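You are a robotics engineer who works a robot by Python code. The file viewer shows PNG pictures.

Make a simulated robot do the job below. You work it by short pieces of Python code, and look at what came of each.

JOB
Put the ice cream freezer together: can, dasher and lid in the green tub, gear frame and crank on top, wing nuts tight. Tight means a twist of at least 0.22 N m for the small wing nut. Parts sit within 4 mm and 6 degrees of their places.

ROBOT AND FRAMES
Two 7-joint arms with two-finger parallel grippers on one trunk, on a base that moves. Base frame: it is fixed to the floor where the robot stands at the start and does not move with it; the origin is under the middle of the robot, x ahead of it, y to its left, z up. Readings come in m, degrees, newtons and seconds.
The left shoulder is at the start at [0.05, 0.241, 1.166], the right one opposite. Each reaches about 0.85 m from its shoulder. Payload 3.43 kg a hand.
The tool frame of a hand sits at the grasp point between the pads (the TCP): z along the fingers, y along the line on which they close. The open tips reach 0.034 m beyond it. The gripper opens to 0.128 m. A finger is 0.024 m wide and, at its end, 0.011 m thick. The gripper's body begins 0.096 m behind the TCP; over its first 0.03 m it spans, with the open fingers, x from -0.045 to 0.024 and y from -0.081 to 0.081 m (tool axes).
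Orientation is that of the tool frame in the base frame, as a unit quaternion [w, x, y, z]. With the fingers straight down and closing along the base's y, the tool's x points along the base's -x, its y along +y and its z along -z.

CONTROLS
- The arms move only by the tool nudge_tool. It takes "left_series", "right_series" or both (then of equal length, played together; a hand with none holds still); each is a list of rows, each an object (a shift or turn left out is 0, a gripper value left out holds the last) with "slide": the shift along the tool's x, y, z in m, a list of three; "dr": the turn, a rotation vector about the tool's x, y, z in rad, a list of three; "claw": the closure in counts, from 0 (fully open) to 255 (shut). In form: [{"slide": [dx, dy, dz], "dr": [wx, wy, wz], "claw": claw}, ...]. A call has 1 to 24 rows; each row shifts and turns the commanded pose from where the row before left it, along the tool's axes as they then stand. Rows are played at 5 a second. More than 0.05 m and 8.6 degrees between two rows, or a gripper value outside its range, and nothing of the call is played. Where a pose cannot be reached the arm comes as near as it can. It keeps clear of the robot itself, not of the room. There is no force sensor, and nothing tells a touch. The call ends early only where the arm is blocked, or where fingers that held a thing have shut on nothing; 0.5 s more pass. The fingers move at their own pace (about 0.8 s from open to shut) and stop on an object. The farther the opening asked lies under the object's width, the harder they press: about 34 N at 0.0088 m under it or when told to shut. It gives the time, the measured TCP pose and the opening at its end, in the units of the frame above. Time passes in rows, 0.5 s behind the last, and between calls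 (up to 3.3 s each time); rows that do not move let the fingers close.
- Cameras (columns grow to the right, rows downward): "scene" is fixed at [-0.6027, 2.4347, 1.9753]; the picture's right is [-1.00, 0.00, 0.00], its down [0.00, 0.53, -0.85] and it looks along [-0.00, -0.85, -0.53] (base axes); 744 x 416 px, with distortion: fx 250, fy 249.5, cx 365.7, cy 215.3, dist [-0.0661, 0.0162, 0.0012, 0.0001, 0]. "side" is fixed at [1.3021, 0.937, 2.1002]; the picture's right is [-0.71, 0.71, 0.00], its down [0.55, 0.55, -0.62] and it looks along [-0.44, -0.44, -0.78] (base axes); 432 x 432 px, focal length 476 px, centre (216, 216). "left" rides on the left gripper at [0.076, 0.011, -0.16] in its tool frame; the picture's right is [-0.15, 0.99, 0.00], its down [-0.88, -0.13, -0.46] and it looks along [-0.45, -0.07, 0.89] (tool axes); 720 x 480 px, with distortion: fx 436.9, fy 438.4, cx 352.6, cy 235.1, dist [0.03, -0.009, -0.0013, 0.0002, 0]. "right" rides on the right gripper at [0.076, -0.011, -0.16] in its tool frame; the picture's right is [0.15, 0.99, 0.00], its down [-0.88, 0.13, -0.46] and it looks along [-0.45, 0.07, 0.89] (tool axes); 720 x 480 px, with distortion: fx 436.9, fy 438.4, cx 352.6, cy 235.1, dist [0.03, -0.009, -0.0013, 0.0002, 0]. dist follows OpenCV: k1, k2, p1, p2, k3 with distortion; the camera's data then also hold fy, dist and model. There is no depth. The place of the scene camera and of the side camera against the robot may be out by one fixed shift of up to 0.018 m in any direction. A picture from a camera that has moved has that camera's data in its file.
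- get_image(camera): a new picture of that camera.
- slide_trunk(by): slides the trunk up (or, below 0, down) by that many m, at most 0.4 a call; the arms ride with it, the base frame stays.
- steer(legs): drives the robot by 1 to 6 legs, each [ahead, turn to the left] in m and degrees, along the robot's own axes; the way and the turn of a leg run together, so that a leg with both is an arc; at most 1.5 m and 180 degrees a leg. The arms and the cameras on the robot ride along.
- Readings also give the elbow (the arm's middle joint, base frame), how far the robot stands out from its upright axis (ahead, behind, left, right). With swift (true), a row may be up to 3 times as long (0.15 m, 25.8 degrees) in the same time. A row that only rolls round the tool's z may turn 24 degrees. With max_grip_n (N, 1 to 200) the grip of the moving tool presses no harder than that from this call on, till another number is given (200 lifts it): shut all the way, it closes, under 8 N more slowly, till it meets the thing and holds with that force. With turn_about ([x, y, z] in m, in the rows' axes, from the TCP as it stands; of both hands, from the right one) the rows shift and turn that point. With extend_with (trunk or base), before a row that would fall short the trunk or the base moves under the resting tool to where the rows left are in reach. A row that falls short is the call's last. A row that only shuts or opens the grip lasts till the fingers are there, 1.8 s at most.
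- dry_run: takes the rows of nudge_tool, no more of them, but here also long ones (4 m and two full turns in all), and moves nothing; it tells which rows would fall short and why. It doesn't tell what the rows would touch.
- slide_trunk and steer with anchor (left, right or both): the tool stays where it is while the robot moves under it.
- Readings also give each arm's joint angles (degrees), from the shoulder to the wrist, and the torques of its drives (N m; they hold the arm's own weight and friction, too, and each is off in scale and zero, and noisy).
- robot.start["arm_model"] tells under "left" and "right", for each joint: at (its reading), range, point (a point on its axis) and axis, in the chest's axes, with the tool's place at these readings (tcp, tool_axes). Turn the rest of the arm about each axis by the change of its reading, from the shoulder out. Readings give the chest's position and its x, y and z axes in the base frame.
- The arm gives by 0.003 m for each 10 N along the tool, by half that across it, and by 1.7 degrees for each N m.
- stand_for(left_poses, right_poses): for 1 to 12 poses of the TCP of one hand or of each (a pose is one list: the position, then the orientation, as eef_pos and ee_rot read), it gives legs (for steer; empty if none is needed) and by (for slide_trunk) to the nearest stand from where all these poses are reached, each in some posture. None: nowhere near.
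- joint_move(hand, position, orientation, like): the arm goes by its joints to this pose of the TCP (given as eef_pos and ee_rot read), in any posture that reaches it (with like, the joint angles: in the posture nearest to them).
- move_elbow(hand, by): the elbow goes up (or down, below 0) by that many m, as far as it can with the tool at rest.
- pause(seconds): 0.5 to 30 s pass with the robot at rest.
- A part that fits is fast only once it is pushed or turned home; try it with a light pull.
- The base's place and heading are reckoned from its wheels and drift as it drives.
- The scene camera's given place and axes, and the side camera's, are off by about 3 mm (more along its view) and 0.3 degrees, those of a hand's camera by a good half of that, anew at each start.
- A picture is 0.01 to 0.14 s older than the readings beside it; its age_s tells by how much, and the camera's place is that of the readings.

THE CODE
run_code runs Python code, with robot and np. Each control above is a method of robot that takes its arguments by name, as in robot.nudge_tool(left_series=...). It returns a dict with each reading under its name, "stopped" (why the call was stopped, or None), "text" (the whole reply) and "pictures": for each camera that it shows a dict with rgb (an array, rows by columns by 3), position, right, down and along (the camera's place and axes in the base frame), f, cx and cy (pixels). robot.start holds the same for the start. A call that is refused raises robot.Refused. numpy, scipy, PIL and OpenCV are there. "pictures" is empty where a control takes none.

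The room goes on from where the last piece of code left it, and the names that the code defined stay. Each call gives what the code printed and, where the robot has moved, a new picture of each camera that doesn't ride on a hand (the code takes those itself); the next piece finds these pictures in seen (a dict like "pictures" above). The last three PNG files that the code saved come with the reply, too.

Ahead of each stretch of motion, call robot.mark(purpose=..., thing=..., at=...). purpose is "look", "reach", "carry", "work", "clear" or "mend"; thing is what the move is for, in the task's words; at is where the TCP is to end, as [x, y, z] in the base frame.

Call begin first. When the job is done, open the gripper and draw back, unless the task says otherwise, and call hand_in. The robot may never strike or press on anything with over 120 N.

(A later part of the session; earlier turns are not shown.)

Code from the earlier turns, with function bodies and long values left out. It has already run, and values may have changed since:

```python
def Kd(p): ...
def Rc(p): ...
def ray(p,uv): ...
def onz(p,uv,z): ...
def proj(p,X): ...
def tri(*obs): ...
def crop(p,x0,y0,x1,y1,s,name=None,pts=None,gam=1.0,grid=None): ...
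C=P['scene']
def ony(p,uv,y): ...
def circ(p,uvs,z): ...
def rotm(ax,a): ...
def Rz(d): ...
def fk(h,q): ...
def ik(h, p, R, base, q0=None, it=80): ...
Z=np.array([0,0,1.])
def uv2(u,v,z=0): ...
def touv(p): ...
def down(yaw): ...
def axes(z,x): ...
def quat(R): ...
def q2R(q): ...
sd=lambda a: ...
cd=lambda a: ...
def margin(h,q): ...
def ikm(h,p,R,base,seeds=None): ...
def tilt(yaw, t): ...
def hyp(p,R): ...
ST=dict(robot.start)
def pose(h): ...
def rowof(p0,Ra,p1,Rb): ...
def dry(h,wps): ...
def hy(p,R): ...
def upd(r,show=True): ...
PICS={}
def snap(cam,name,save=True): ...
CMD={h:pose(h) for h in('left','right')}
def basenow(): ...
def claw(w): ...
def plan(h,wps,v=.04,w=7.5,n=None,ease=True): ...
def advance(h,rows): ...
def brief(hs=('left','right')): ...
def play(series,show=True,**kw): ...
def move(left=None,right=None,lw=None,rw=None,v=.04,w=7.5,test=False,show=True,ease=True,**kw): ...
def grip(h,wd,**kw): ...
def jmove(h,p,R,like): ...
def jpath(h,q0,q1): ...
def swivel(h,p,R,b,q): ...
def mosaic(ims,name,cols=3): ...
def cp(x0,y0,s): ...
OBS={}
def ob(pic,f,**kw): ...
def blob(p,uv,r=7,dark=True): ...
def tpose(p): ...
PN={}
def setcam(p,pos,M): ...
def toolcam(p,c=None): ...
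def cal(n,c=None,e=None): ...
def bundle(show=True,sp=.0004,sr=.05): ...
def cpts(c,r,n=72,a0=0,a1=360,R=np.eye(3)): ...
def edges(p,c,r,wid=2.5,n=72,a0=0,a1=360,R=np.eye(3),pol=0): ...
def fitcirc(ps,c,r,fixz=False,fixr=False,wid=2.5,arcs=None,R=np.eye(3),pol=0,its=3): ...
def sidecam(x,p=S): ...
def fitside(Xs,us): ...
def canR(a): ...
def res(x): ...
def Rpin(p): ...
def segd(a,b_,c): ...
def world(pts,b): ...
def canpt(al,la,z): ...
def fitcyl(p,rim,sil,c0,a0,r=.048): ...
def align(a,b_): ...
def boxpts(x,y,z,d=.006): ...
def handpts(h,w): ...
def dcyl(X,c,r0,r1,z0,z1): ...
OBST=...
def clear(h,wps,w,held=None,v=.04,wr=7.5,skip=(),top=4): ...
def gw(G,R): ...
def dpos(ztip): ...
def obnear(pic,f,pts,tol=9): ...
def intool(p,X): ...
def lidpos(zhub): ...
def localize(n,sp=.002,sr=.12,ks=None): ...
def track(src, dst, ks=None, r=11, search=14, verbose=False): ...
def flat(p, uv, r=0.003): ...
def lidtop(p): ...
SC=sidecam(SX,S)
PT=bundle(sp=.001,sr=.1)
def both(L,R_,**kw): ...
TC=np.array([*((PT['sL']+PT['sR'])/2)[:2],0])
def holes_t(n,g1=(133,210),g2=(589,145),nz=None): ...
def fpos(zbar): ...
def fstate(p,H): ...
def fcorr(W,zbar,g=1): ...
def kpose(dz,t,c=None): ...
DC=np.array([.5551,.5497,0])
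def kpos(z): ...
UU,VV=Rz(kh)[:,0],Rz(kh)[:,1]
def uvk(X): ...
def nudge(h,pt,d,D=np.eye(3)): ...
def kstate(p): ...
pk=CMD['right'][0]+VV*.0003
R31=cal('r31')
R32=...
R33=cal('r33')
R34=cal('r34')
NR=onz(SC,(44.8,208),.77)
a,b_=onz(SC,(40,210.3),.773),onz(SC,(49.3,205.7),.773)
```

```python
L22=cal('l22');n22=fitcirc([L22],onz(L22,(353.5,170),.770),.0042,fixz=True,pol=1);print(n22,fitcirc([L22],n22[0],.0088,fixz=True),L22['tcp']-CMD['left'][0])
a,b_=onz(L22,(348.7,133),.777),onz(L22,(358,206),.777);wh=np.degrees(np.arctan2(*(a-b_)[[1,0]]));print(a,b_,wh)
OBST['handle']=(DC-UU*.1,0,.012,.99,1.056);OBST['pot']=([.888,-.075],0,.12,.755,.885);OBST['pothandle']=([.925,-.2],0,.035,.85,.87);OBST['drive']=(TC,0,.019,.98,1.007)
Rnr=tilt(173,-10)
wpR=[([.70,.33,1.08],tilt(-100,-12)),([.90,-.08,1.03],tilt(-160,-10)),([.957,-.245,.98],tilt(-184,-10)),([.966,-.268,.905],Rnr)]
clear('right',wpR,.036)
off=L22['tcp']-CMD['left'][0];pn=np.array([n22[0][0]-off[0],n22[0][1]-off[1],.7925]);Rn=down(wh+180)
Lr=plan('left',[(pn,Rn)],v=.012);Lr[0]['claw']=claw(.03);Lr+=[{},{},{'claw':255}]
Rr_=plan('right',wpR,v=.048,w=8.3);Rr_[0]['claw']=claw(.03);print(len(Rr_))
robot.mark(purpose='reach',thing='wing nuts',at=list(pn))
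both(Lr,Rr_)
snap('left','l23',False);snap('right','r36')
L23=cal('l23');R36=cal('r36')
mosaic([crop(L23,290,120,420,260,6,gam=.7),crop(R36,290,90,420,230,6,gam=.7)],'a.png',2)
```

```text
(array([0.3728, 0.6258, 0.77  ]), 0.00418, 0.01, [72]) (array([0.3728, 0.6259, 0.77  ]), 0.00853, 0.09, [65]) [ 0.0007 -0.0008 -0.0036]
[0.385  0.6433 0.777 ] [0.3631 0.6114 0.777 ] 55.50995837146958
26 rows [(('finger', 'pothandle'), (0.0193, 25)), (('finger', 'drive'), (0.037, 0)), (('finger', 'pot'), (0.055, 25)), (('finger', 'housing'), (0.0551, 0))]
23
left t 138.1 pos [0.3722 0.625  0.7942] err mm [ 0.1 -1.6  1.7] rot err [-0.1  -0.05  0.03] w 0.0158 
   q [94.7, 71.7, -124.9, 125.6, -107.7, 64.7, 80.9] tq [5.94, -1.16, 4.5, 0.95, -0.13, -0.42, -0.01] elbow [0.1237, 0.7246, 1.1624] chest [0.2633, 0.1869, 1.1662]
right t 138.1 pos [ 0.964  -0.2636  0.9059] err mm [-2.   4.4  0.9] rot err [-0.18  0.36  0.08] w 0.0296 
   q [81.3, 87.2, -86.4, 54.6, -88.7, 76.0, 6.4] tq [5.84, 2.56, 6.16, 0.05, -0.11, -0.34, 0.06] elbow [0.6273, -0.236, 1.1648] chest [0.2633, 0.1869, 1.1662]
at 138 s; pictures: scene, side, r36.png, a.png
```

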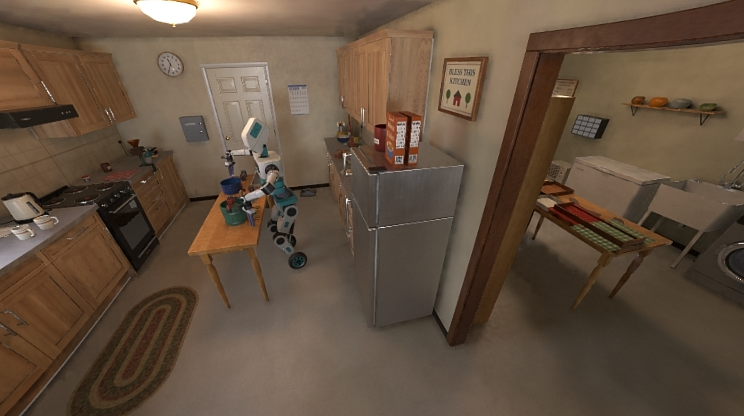

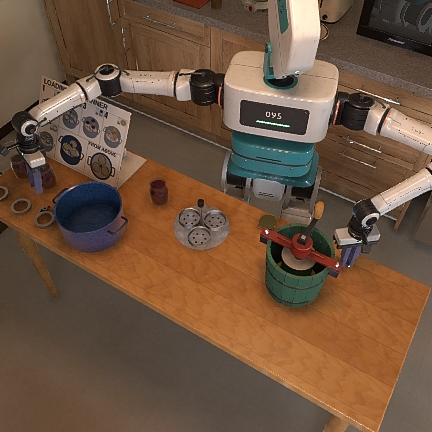

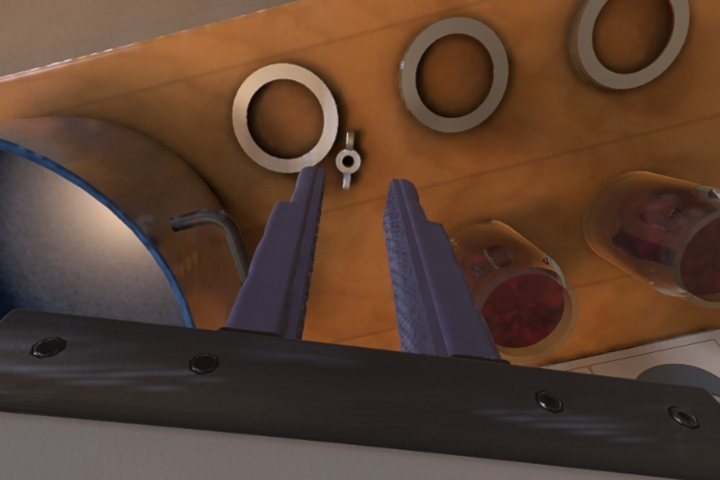

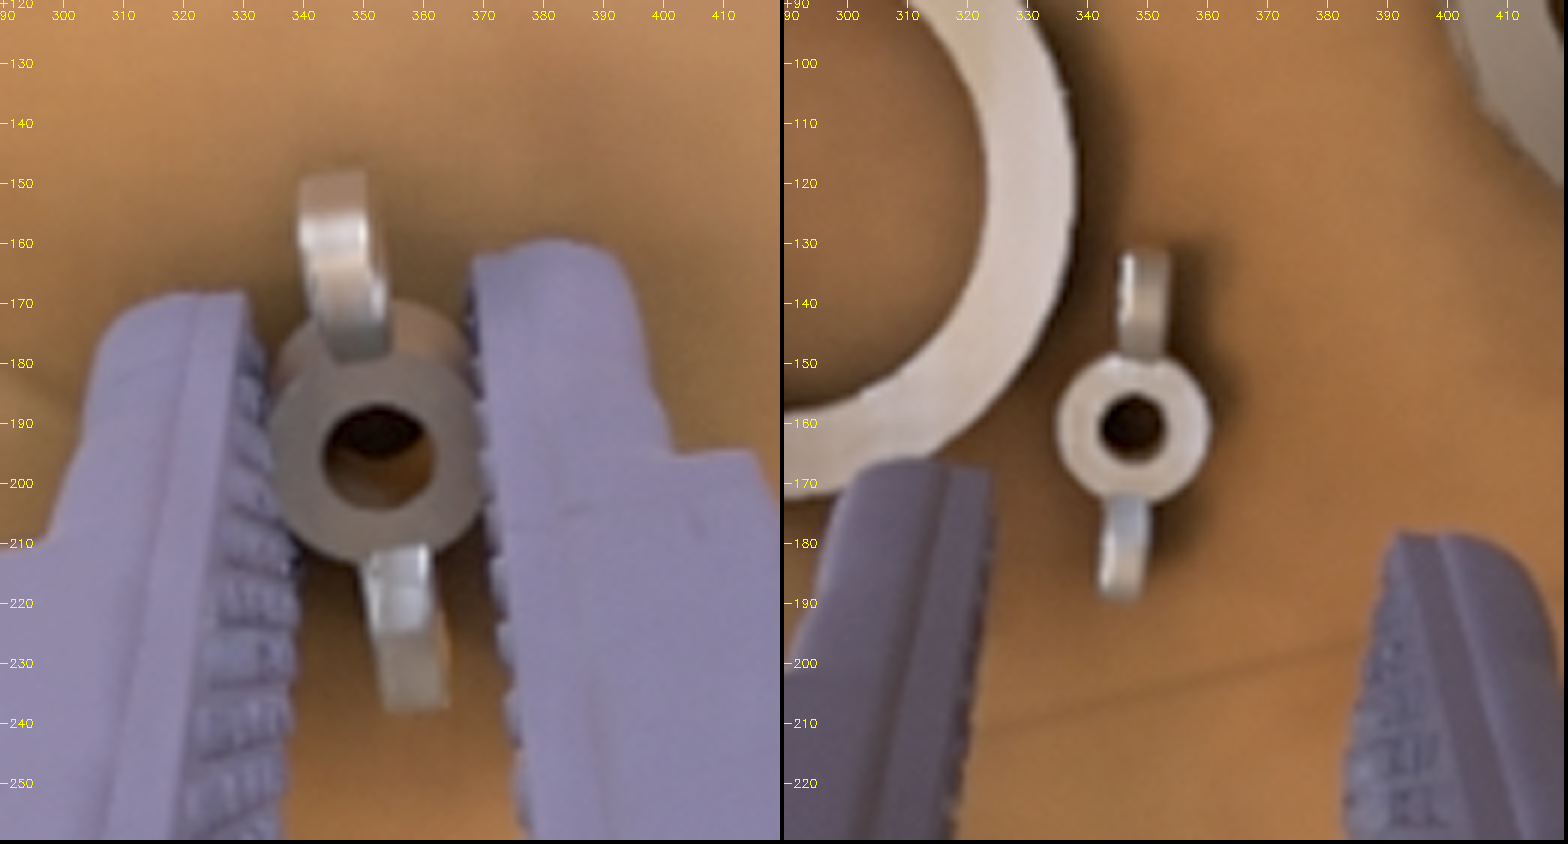

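```python
for nm in('l7','r10','r16','r17','r24'):
    p=cal(nm);print(nm,fitcirc([p],PT['nutL'],.0085,fixz=True,wid=2)[:3],fitcirc([p],PT['nutL'],.0042,fixz=True,wid=2,pol=1)[1])
for z in(.768,.770,.772):
    c=fitcirc([L23],onz(L23,(352.6,195.5),z),.0042,fixz=True,pol=1);print(z,c,fitcirc([L23],c[0],.0085,fixz=True,wid=1.5)[1],intool(L23,c[0]))
c=fitcirc([L23],onz(L23,(352.6,195.5),.770),.0042,fixz=True,pol=1)[0]
crop(L23,325,160,380,220,14,'b.png',gam=.6,pts=proj(L23,np.r_[cpts(c-Z*.011,.0042,24),cpts(c-Z*.011,.0085,36),cpts(c,.0085,36)]))
n_t=intool(L23,c);nz_t=L23['R'].T@Z;print(n_t,nz_t)
YL=322;Rs=down(YL);SL=np.array([*PT['sL'][:2],0])
def npos(z,R=None): return SL+Z*z-(Rs if R is None else R)@n_t
p0=CMD['left'][0]
wp=[(p0+Z*.04,None,.025),([.385,.655,.98],down(265)),([.47,.665,1.055],down(305)),(npos(1.012)+[-.004,0,0],down(320)),(npos(.998),Rs,.012)]
clear('left',wp,.016,None,top=6)
print(dry('left',[w[:2] for w in wp]+[(npos(.975),down(y)) for y in np.arange(YL,0,-40)]))
robot.mark(purpose='carry',thing='wing nut',at=list(npos(.975)))
move(left=wp)
snap('left','l24');L24=cal('l24');print(L24['tcp']+L24['R']@n_t,L24['R']@nz_t)
crop(L24,280,100,430,260,7,'a.png',gam=.7,pts=proj(L24,cpts(PT['sL'],.004,16)))
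```

```text
l7 (array([0.3721, 0.6273, 0.7699]), 0.00857, 0.08) 0.00409
r10 (array([0.3718, 0.6266, 0.7699]), 0.0085, 0.09) 0.00417
r16 (array([0.3719, 0.6268, 0.7699]), 0.00853, 0.09) 0.00403
r17 (array([0.3721, 0.6268, 0.7699]), 0.00829, 0.18) 0.00408
r24 (array([0.3722, 0.6266, 0.7699]), 0.00849, 0.09) 0.00402
0.768 (array([0.3713, 0.6263, 0.768 ]), 0.00425, 0.1, [72]) 0.00859 [ 0.0006 -0.0001  0.0239]
0.77 (array([0.3719, 0.6269, 0.77  ]), 0.0042, 0.09, [72]) 0.0085 [0.0014 0.0001 0.0219]
0.772 (array([0.3724, 0.6275, 0.772 ]), 0.00415, 0.09, [72]) 0.0084 [0.0022 0.0002 0.0199]
[0.0014 0.0001 0.0219] [ 0.0011 -0.     -1.    ]
16 rows [(('finger', 'table'), (0.0093, 0)), (('finger', 'sL'), (0.0212, 15)), (('body', 'tub'), (0.0302, 1)), (('finger', 'tub'), (0.0409, 15)), (('finger', 'earL'), (0.0409, 15)), (('body', 'handle'), (0.0528, 1))]
Traceback (most recent call last):
  File "code82", line 14, in <module>
    print(dry('left',[w[:2] for w in wp]+[(npos(.975),down(y)) for y in np.arange(YL,0,-40)]))
          ~~~^^^^^^^^^^^^^^^^^^^^^^^^^^^^^^^^^^^^^^^^^^^^^^^^^^^^^^^^^^^^^^^^^^^^^^^^^^^^^^^^
  File "code9", line 9, in dry
    rows.append(rowof(p,R,w[0],w[1]));p,R=np.array(w[0]),w[1]
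                ~~~~~^^^^^^^^^^^^^^^
  File "code9", line 5, in rowof
    return {'slide':[float(a) for a in Ra.T@(np.array(p1)-p0)],'dr':[float(a) for a in Rot.from_matrix(Ra.T@Rb).as_rotvec()]}
                                                                                                       ~~~~^~~
ValueError: matmul: Input operand 1 does not have enough dimensions (has 0, gufunc core with signature (n?,k),(k,m?)->(n?,m?) requires 1)
at 138 s; pictures: b.png
```

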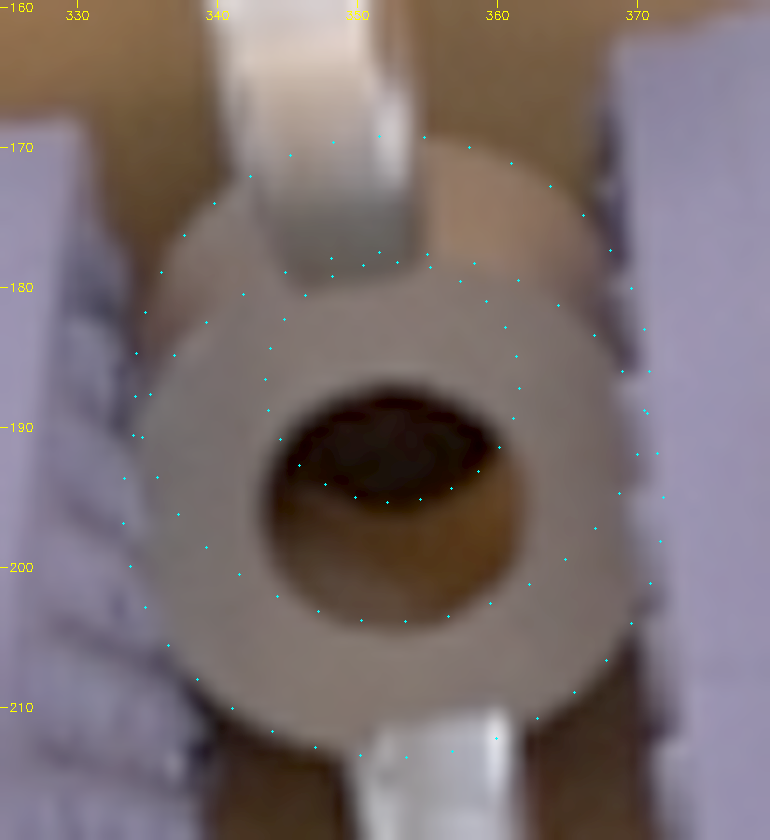

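```python
robot.mark(purpose='reach',thing='wing nut',at=list(p0+Z*.004))
play({'left':[{'claw':claw(.022)},rowof(*CMD['left'],p0+Z*.004+CMD['left'][1][:,0]*.0008,CMD['left'][1]),{},{},{'claw':255},{}]})
snap('left','l23b',False);L23=cal('l23b')
def nutfit(p,uv=(352.6,193),zt=.026):
    z=p['tcp'][2]-zt;c=fitcirc([p],onz(p,uv,z),.0042,fixz=True,pol=1,wid=3);return c
c=nutfit(L23,zt=L23['tcp'][2]-.7695);print(c,intool(L23,c[0]),L23['tcp'])
n_t=intool(L23,c[0]);nz_t=np.array([0,0,-1.])
p0=CMD['left'][0]
wp=[(p0+Z*.04,CMD['left'][1],.025),([.385,.655,.98],down(265)),([.47,.665,1.06],down(305)),(npos(1.012)+[-.004,0,0],down(320)),(npos(.998),Rs,.012)]
print(dry('left',[w[:2] for w in wp]+[(npos(.975),down(y)) for y in np.arange(YL,0,-40)]))
robot.mark(purpose='carry',thing='wing nut',at=list(npos(.975)))
move(left=wp)
snap('left','l24');L24=cal('l24');print(L24['tcp']+L24['R']@n_t,L24['R']@nz_t)
crop(L24,280,100,430,260,7,'a.png',gam=.7,pts=proj(L24,cpts(PT['sL'],.004,16)))
```

```text
left t 140.3 pos [0.3742 0.6249 0.795 ] err mm [ 1.7 -2.4 -1.5] rot err [-0.05  0.1   0.03] w 0.0158 
   q [94.8, 71.5, -124.7, 125.6, -107.4, 65.0, 81.0] tq [7.6, -0.28, 5.48, 1.37, -0.05, -0.01, -0.09] elbow [0.1237, 0.7246, 1.1624] chest [0.2637, 0.1873, 1.1662]
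(array([0.375 , 0.6257, 0.7695]), 0.00422, 0.09, [72]) [ 0.0005 -0.      0.0235] [0.3747 0.6252 0.793 ]
every row is in reach
left t 143.9 pos [0.5275 0.6592 1.022 ] err mm [0.6 1.1 0.5] rot err [ 0.11 -0.04 -0.07] w 0.0158 
   q [116.2, 48.8, -108.8, 97.4, -73.2, 89.2, 155.7] tq [12.11, -1.56, 6.75, -1.74, -0.18, -0.05, -0.1] elbow [0.2314, 0.7103, 1.2559] chest [0.2637, 0.1873, 1.1664]
[0.5258 0.6582 0.9969] [-0.001  -0.0036  1.    ]
at 144 s; pictures: scene, side, l24.png, a.png
```

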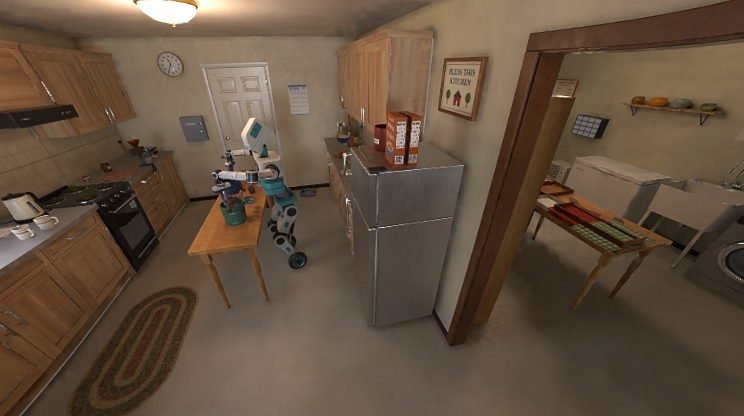

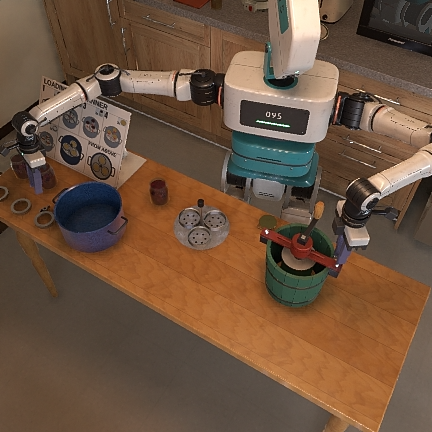

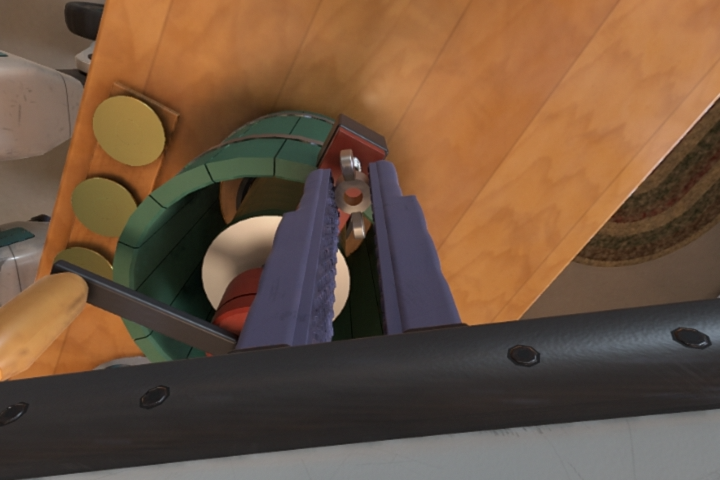

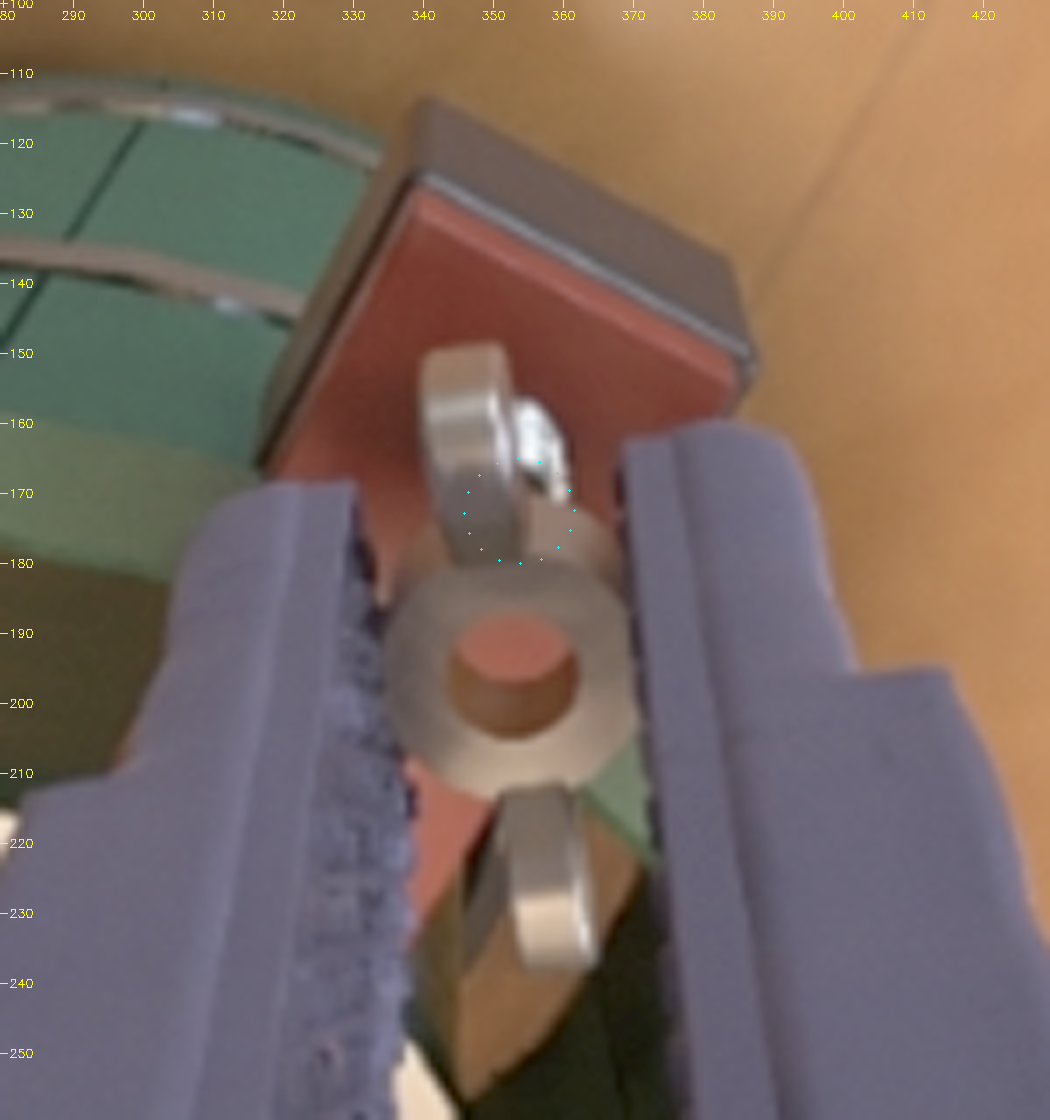

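```python
L24=track('l14','l24')
obnear('l24',cp(280,100,7),[(421,170),(759,360)]);L24=localize('l24')
nb=L24['tcp']+L24['R']@(n_t+[0,0,.0105]);print(nb,(nb-PT['sL'])*1000,(nb-PT['sL'])@L24['R']*1000)
print(intool(L24,nutfit(L24,(352.8,196),.0235)[0]))
crop(L24,90,90,410,330,4,'a.png',gam=.7,pts=proj(L24,np.r_[cpts(PT['sL'],.004,16),cpts(SL+Z*.9515,.0048,16),list(PT.values())]))
```

```text
[]
Traceback (most recent call last):
  File "code61", line 14, in track
    print([k for k in OBS if dst in OBS[k]]);return localize(dst)
                                                    ~~~~~~~~^^^^^
  File "code57", line 4, in localize
    s=least_squares(lambda e:np.r_[(proj(cal(n,None,e),X)-u).ravel()/.4,e/np.array([sp]*3+[np.radians(sr)]*3)],np.zeros(6),x_scale=.001,loss='soft_l1')
  File "code57", line 4, in <lambda>
    s=least_squares(lambda e:np.r_[(proj(cal(n,None,e),X)-u).ravel()/.4,e/np.array([sp]*3+[np.radians(sr)]*3)],np.zeros(6),x_scale=.001,loss='soft_l1')
                                    ~~~~^^^^^^^^^^^^^^^^^
  File "code2", line 26, in proj
    uv=uv.reshape(-1,2)
       ^^^^^^^^^^
AttributeError: 'NoneType' object has no attribute 'reshape'
at 144 s; pictures: none, as the robot has not moved
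```

```python
L24=cal('l24')
crop(L24,90,90,410,350,5,'a.png',gam=.7,pts=proj(L24,np.r_[cpts(PT['sL'],.004,16),cpts(SL+Z*.9515,.0048,16),list(PT.values())]))
```

```text
at 144 s; pictures: a.png
```

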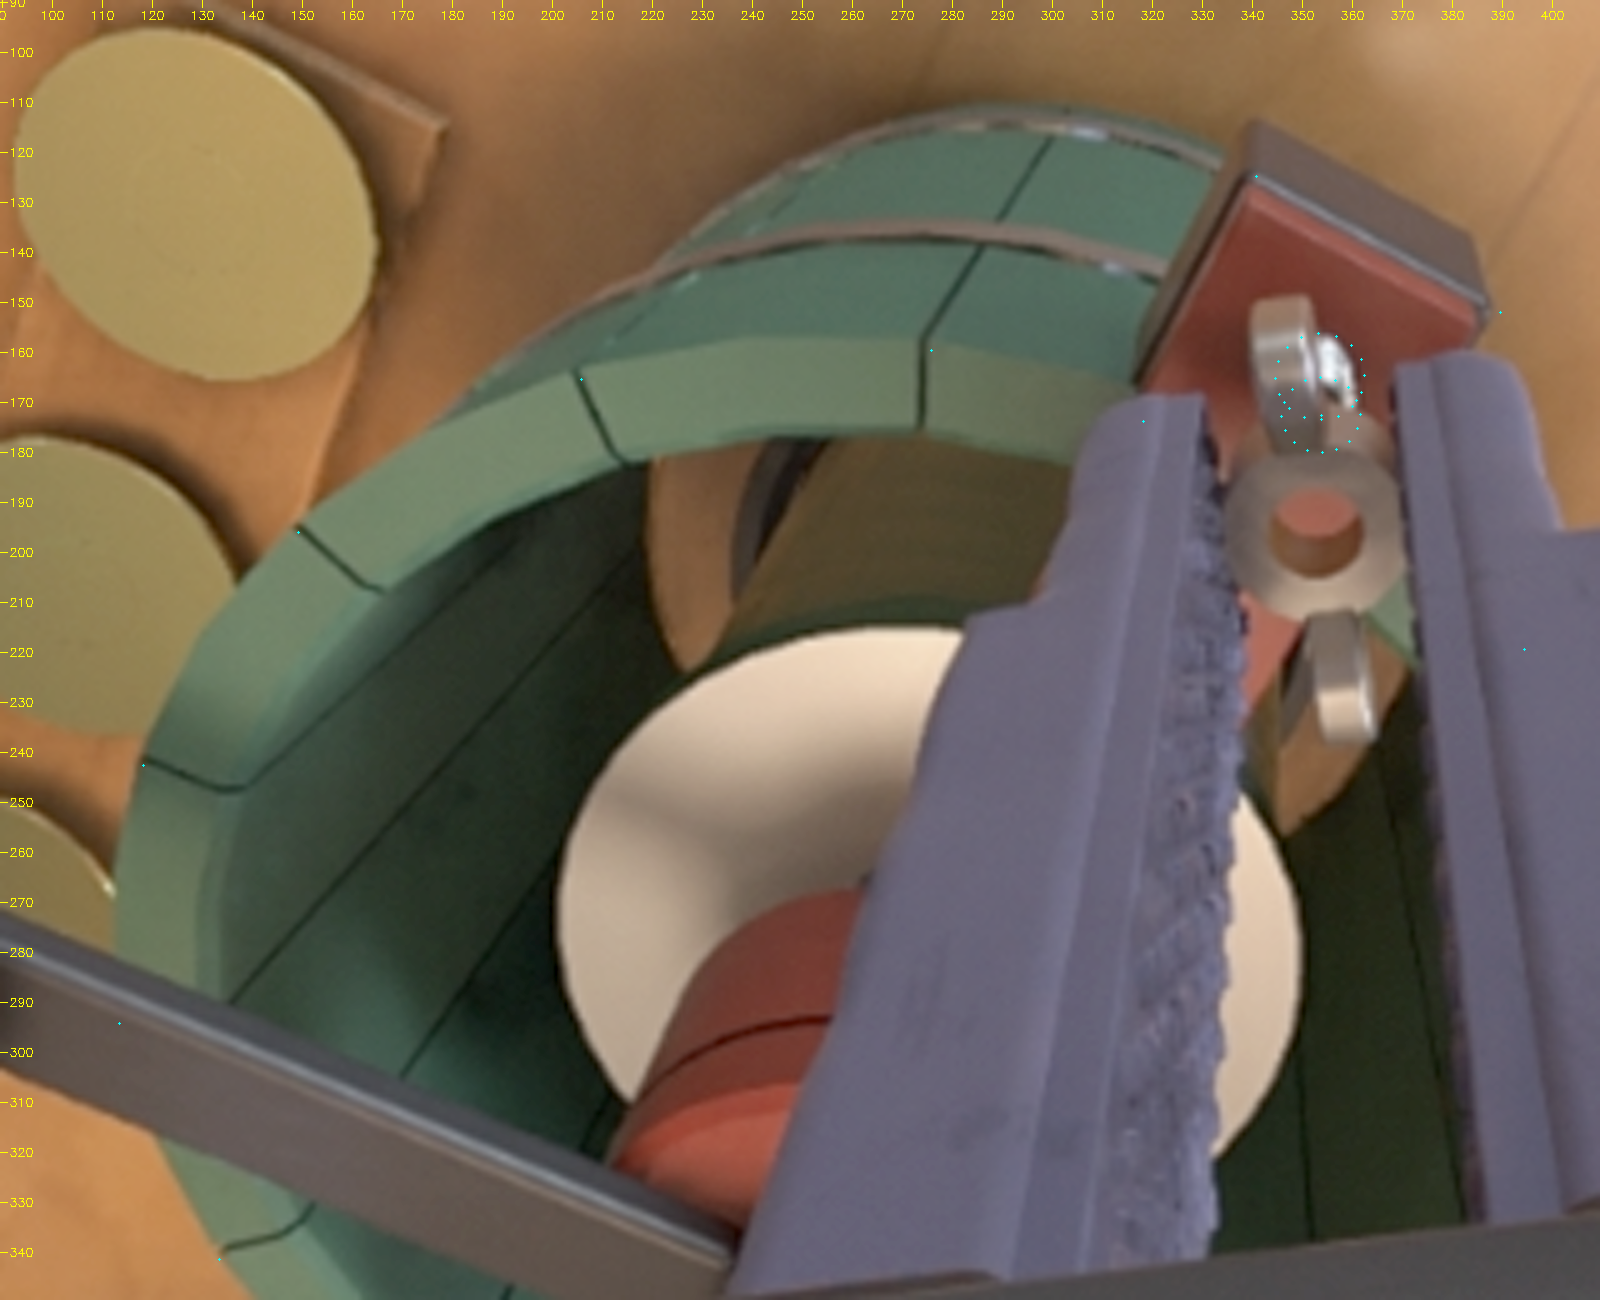

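```python
obnear('l24',cp(90,90,5),[(924,340),(576,368),(298,523),(142,757),(218,1251),(1249,174),(1493,308)]);L24=localize('l24')
nb_t=n_t+[0,0,.0105]
def nstate(p,stud,h='left'):
    nb=p['tcp']+p['R']@nb_t;print('nut bottom - stud top mm',np.round((nb-stud)*1000,2),'in tool',np.round((nb-stud)@p['R']*1000,2),'axis',-p['R'][:,2],'tcp-cmd',np.round((p['tcp']-CMD[h][0])*1000,1));return nb-stud
e=nstate(L24,PT['sL'])
move(left=[(CMD['left'][0]-e+Z*.002,None)],v=.007)
snap('left','l25',False);L25=track('l24','l25');e=nstate(L25,PT['sL'])
crop(L25,300,120,410,250,8,'a.png',gam=.7,pts=proj(L25,cpts(PT['sL'],.004,16)))
```

```text
k9 2.5; k10 2.6; k11 1.9; k12 1.7; k14 1.7; eLn 1.6; eLf 1.8; 
loc l24 [0.87 0.38 1.46] [-0.02  0.04  0.03] rms px 0.42
nut bottom - stud top mm [ 0.12  0.17 23.98] in tool [  0.05   0.28 -23.98] axis [-0.0002 -0.0033  1.    ] tcp-cmd [0.1 0.1 0.4]
left t 145.2 pos [0.5289 0.6563 0.9998] err mm [ 2.1 -1.7  0.3] rot err [ 0.   -0.    0.19] w 0.0158 
   q [113.9, 49.1, -109.6, 98.6, -75.1, 86.6, 156.7] tq [12.4, -1.26, 6.77, -1.71, -0.12, -0.05, -0.08] elbow [0.2331, 0.7122, 1.247] chest [0.2637, 0.1874, 1.1664]
['k9', 'k10', 'eLn']
loc l25 [ 0.37 -0.19  1.02] [-0.02  0.01  0.11] rms px 0.52
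nut bottom - stud top mm [ 0.52 -1.02  0.95] in tool [-1.03 -0.49 -0.96] axis [-0.0009 -0.0031  1.    ] tcp-cmd [ 0.6 -1.  -0.6]
at 145 s; pictures: scene, side, a.png
```

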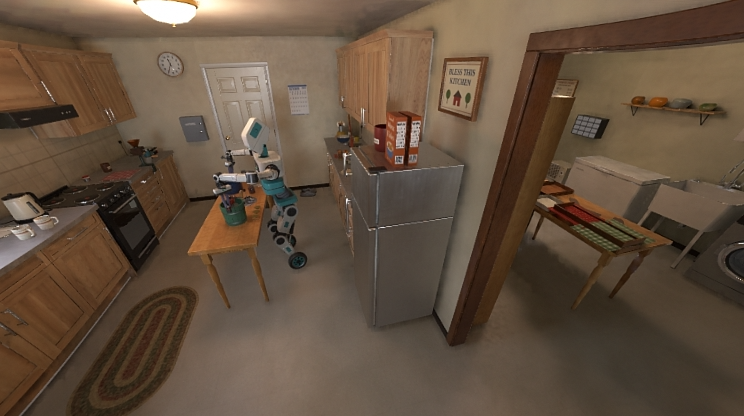

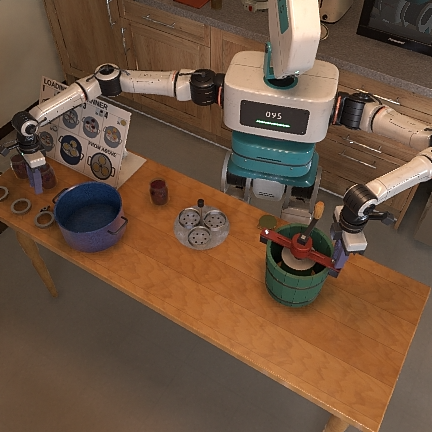

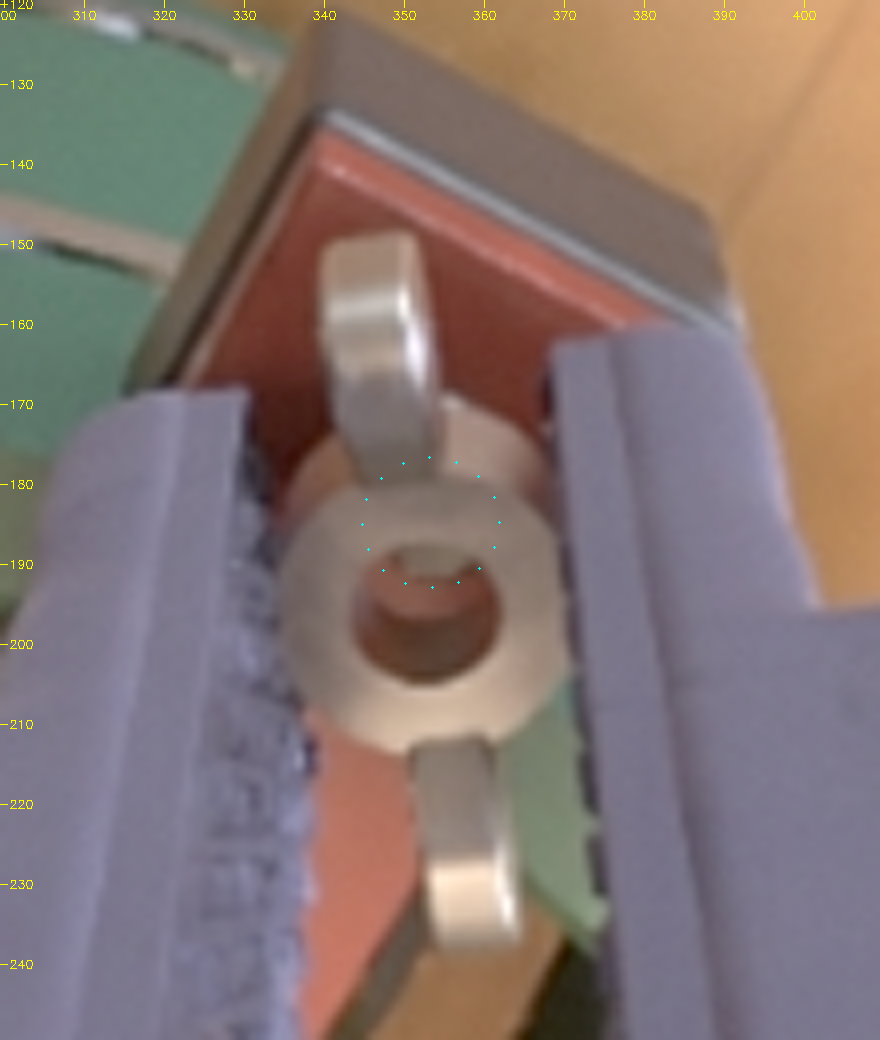

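```python
R=CMD['left'][1];pc=CMD['left'][0]+R@np.array([.0013,.0007,0])
move(left=[(pc,None,.0015),(pc-Z*.006,None)],v=.002,ease=False)
snap('left','l26',False);L26=track('l24','l26');e=nstate(L26,PT['sL'])
crop(L26,300,120,410,250,8,'a.png',gam=.7,pts=proj(L26,cpts(PT['sL'],.004,16)))
```

```text
left t 146.3 pos [0.5276 0.6579 0.9933] err mm [ 1.4 -1.4 -0.2] rot err [-0.11  0.04  0.19] w 0.0158 
   q [113.2, 49.3, -109.8, 98.7, -75.5, 86.0, 156.5] tq [12.08, -0.93, 6.77, -2.1, -0.39, 0.12, -0.09] elbow [0.2298, 0.715, 1.2461] chest [0.2641, 0.1877, 1.1654]
['k10', 'k11']
loc l26 [ 1.01 17.26 34.23] [-0.03  0.01  0.01] rms px 2.1
nut bottom - stud top mm [ 0.91 17.25 29.42] in tool [  9.85  14.18 -29.42] axis [-0.0002  0.0005  1.    ] tcp-cmd [ 1.6 16.1 33.8]
at 146 s; pictures: scene, side, a.png
```

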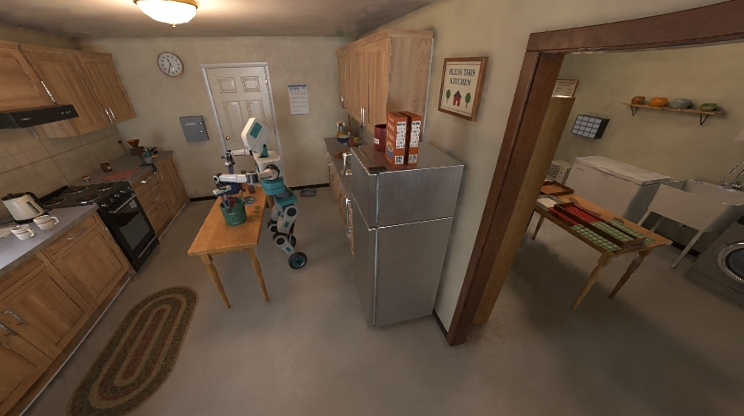

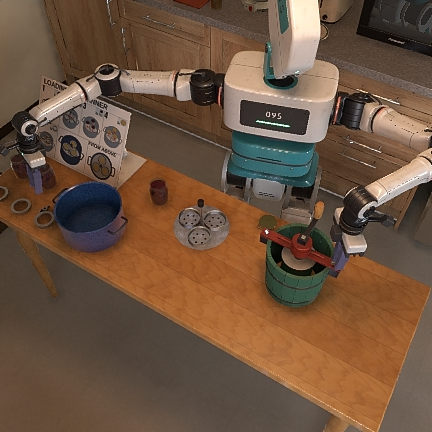

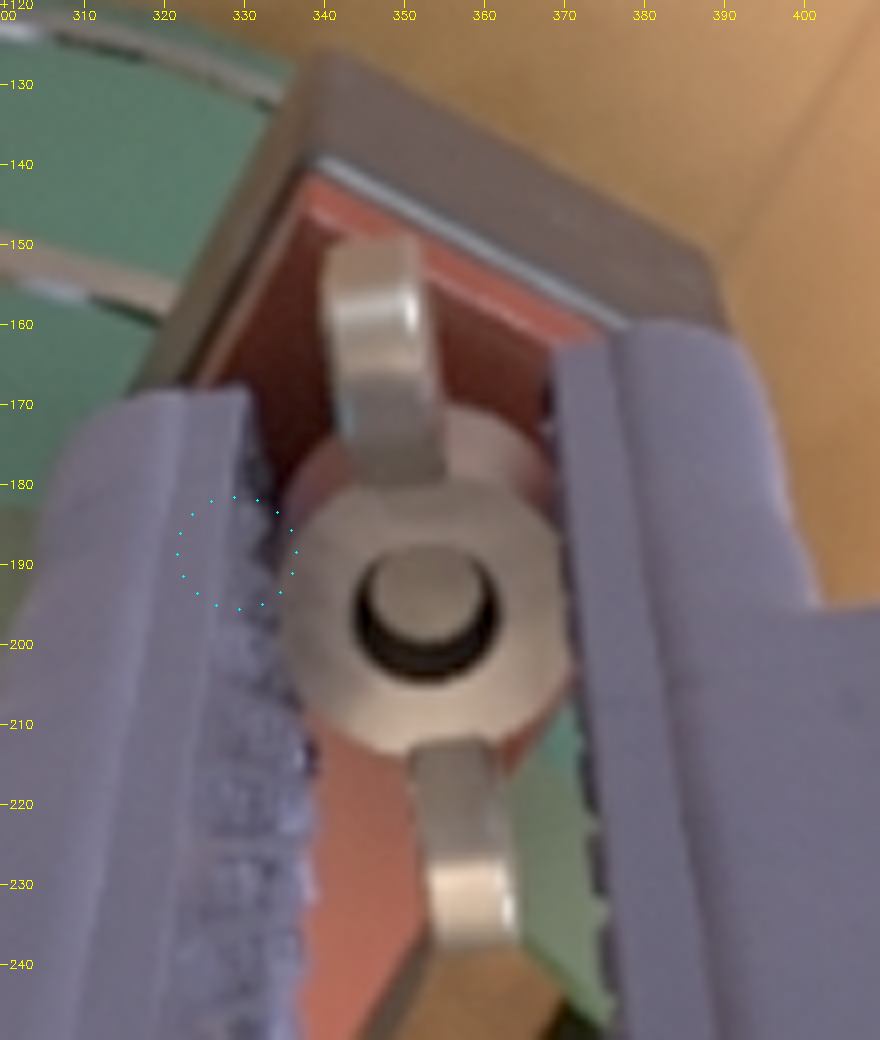

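```python
for k in OBS:OBS[k].pop('l26',None)
PN.pop('l26')
robot.mark(purpose='work',thing='wing nut',at=list(pc-Z*.0135))
move(left=[(pc-Z*.0105,None)],v=.002,ease=False)
snap('left','l27',False);L27=cal('l27');e=nstate(L27,PT['sL'])
mosaic([crop(PICS[n],310,125,400,245,8,gam=.7) for n in('l26','l27')],'a.png',2)
```

```text
left t 147.0 pos [0.5275 0.6579 0.9933] err mm [ 1.3 -1.4  4.3] rot err [-0.04 -0.11  0.19] w 0.0158 
   q [113.1, 49.3, -109.8, 98.6, -75.6, 85.9, 156.5] tq [8.71, -2.06, 4.24, -2.03, -0.83, -0.14, -0.07] elbow [0.2309, 0.7142, 1.2433] chest [0.2642, 0.1866, 1.1657]
nut bottom - stud top mm [-0.12  0.08 -4.86] in tool [ 0.15 -0.01  4.86] axis [-0.0019 -0.0004  1.    ] tcp-cmd [ 0.5 -1.1  4. ]
at 147 s; pictures: scene, side, a.png
```

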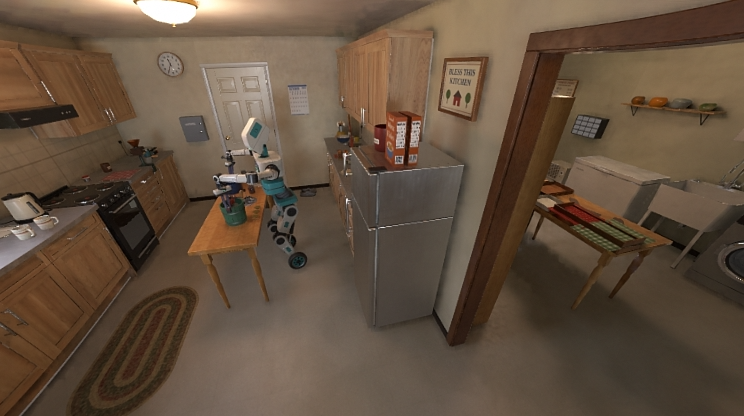

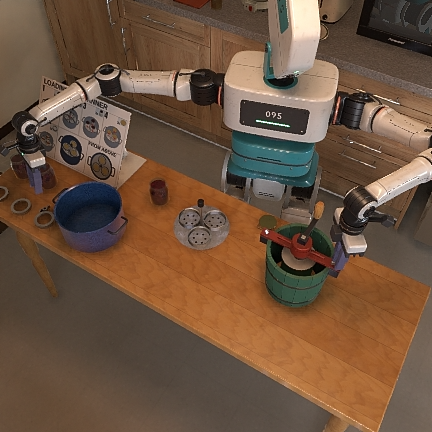

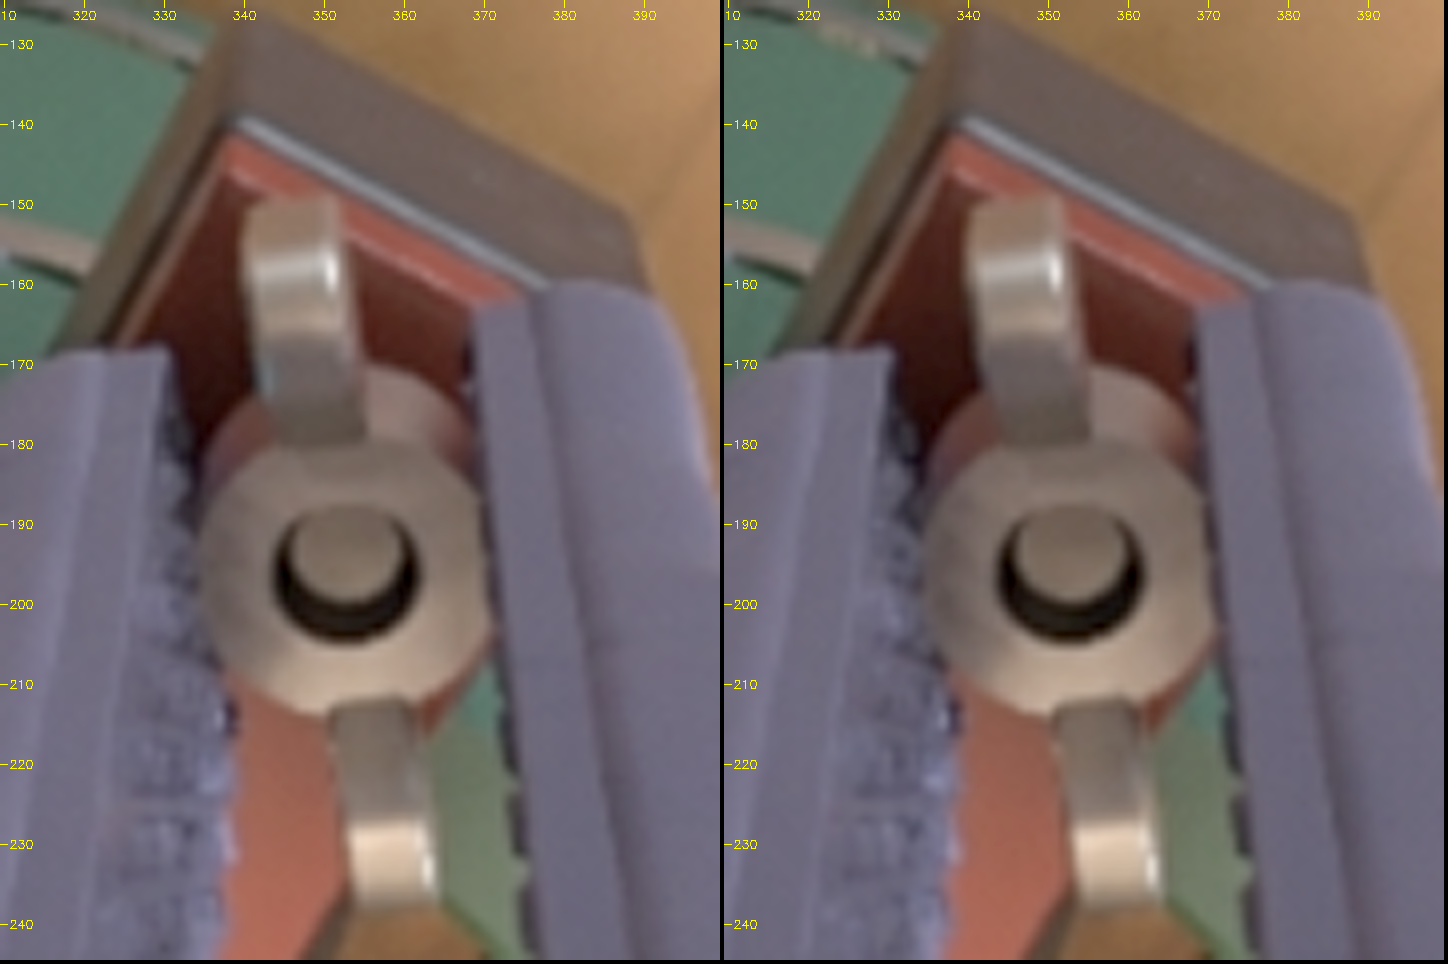

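```python
def roll(h,deg,step=20,**kw):
    n=int(np.ceil(abs(deg)/step));return play({h:[{'dr':[0,0,float(np.radians(deg/n))]} for _ in range(n)]},**kw)
roll('left',170)
snap('left','l28');L28=cal('l28');e=nstate(L28,PT['sL'])
mosaic([crop(PICS[n],310,125,400,245,8,gam=.7) for n in('l27','l28')],'a.png',2)
```

```text
left t 149.2 pos [0.5263 0.6584 0.9925] err mm [ 0.1 -0.9  3.5] rot err [ 0.06 -0.25  0.34] w 0.0158 
   q [107.0, 50.5, -101.3, 98.8, -79.2, 90.2, -12.4] tq [9.3, -1.2, 4.62, -1.22, -0.34, -0.19, -0.16] elbow [0.2296, 0.7163, 1.223] chest [0.2638, 0.1867, 1.1651]
nut bottom - stud top mm [-0.06 -1.73 -7.95] in tool [0.75 1.58 7.95] axis [-0.0014 -0.0018  1.    ] tcp-cmd [-0.3 -2.4  0.9]
at 149 s; pictures: scene, side, l28.png, a.png
```

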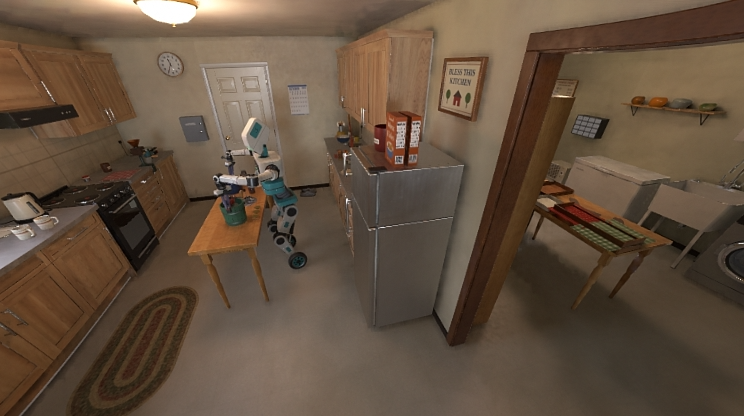

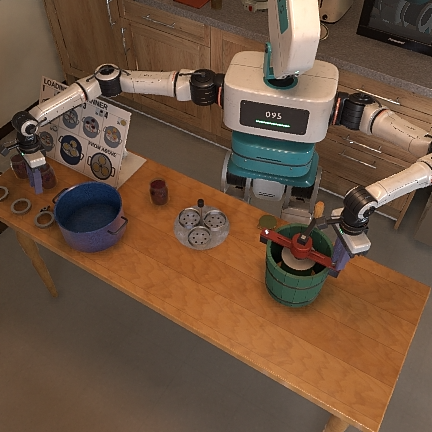

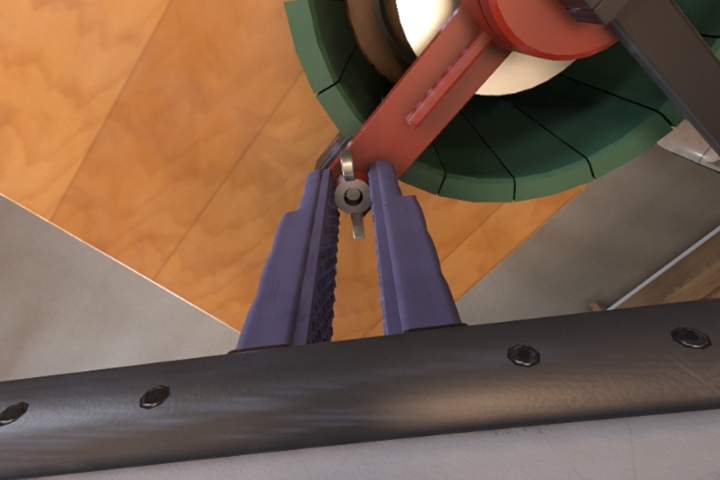

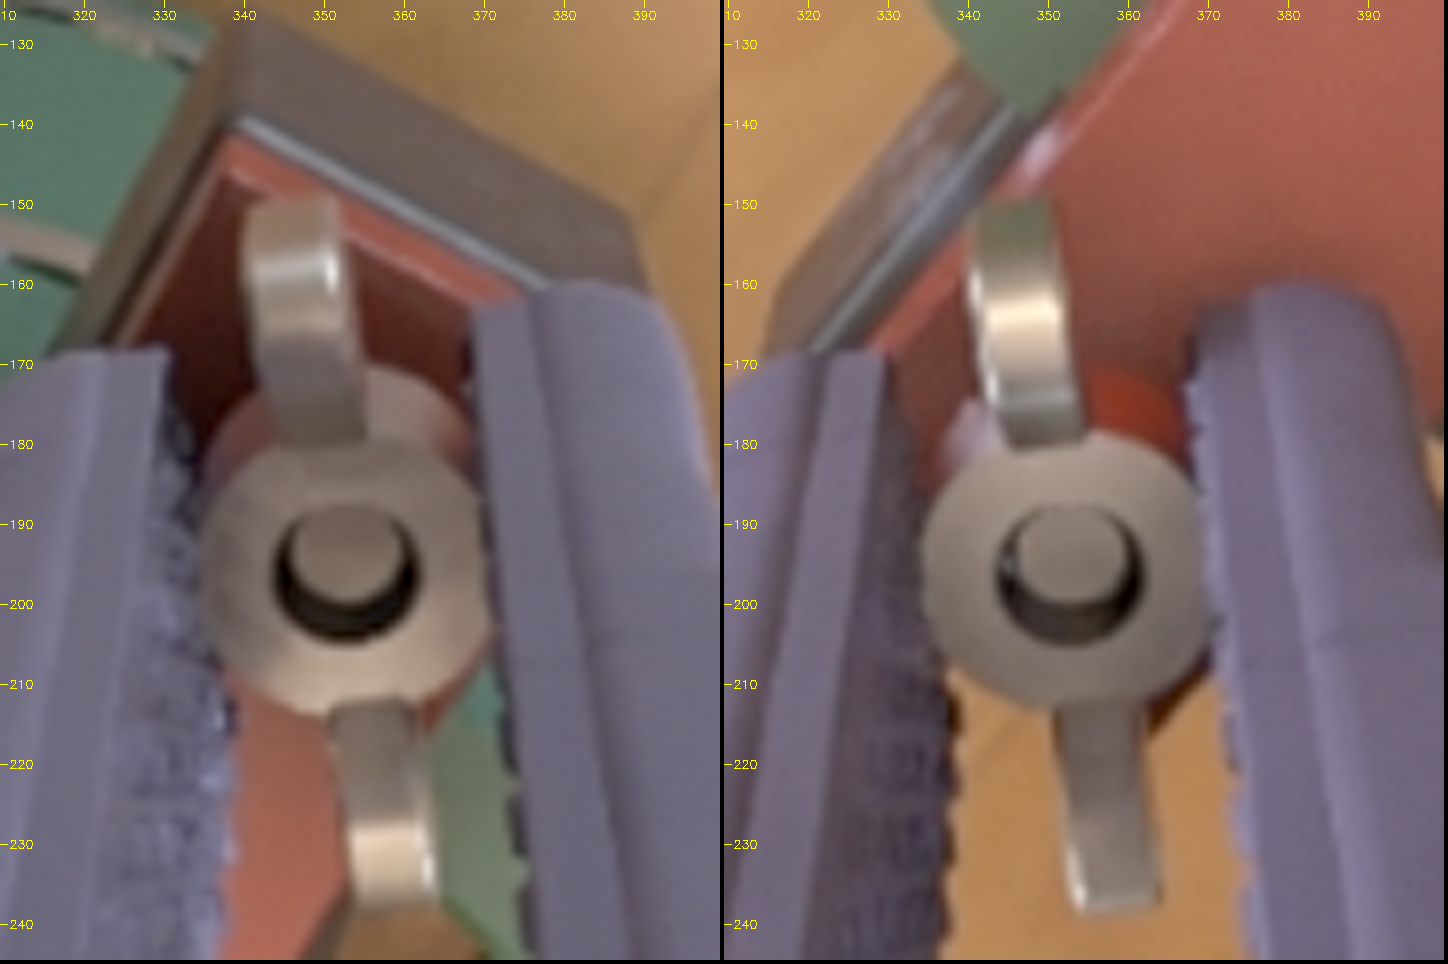

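```python
def studdepth(n,uv=(352.8,196)):
    p=cal(n);c=nutfit(p,uv,.0235)[0]
    yaw=np.degrees(np.arctan2(-p['R'][1,0],-p['R'][0,0]))
    best=None
    for d in(-.002,0,.002,.004,.006):
        s=fitcirc([p],onz(p,proj(p,c-Z*d),c[2]),.0032,fixz=True,fixr=True,pol=-1,wid=1.5,arcs=[(yaw-100,yaw+100)])
        sc=s[3][0]-100*s[2]
        if best is None or sc>best[0]:best=(sc,s)
    s=best[1];v=p['position']-c;hv=v[:2]/v[2];d=((s[0]-c)[:2]@hv)/(hv@hv)
    return round(d*1000,2),s[2:],np.round(proj(p,c),1)
roll('left',148)
snap('left','l29');L29=cal('l29');e=nstate(L29,PT['sL'])
print([studdepth(n) for n in('l26','l27','l28','l29')])
mosaic([crop(PICS[n],310,125,400,245,8,gam=.7) for n in('l28','l29')],'a.png',2)
```

```text
left t 151.4 pos [0.5271 0.659  0.9905] err mm [ 0.9 -0.3  1.5] rot err [ 0.01 -0.23  0.36] w 0.0158 
   q [101.3, 51.0, -93.9, 98.8, -82.3, 93.6, -159.9] tq [10.0, -0.88, 5.13, -0.79, -0.23, 0.39, -0.14] elbow [0.2333, 0.7209, 1.204] chest [0.264, 0.1867, 1.1655]
nut bottom - stud top mm [-0.33 -0.32 -6.87] in tool [ 0.37 -0.3   6.87] axis [-0.0024 -0.0013  1.    ] tcp-cmd [ 0.4 -1.2  2. ]
[(np.float64(4.16), (0.11, [72]), array([352.8, 196.3])), (np.float64(4.06), (0.11, [72]), array([352.8, 196.3])), (np.float64(3.65), (0.18, [72]), array([352.8, 196.3])), (np.float64(2.82), (0.1, [72]), array([352.9, 196.4]))]
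at 151 s; pictures: scene, side, l29.png, a.png
```

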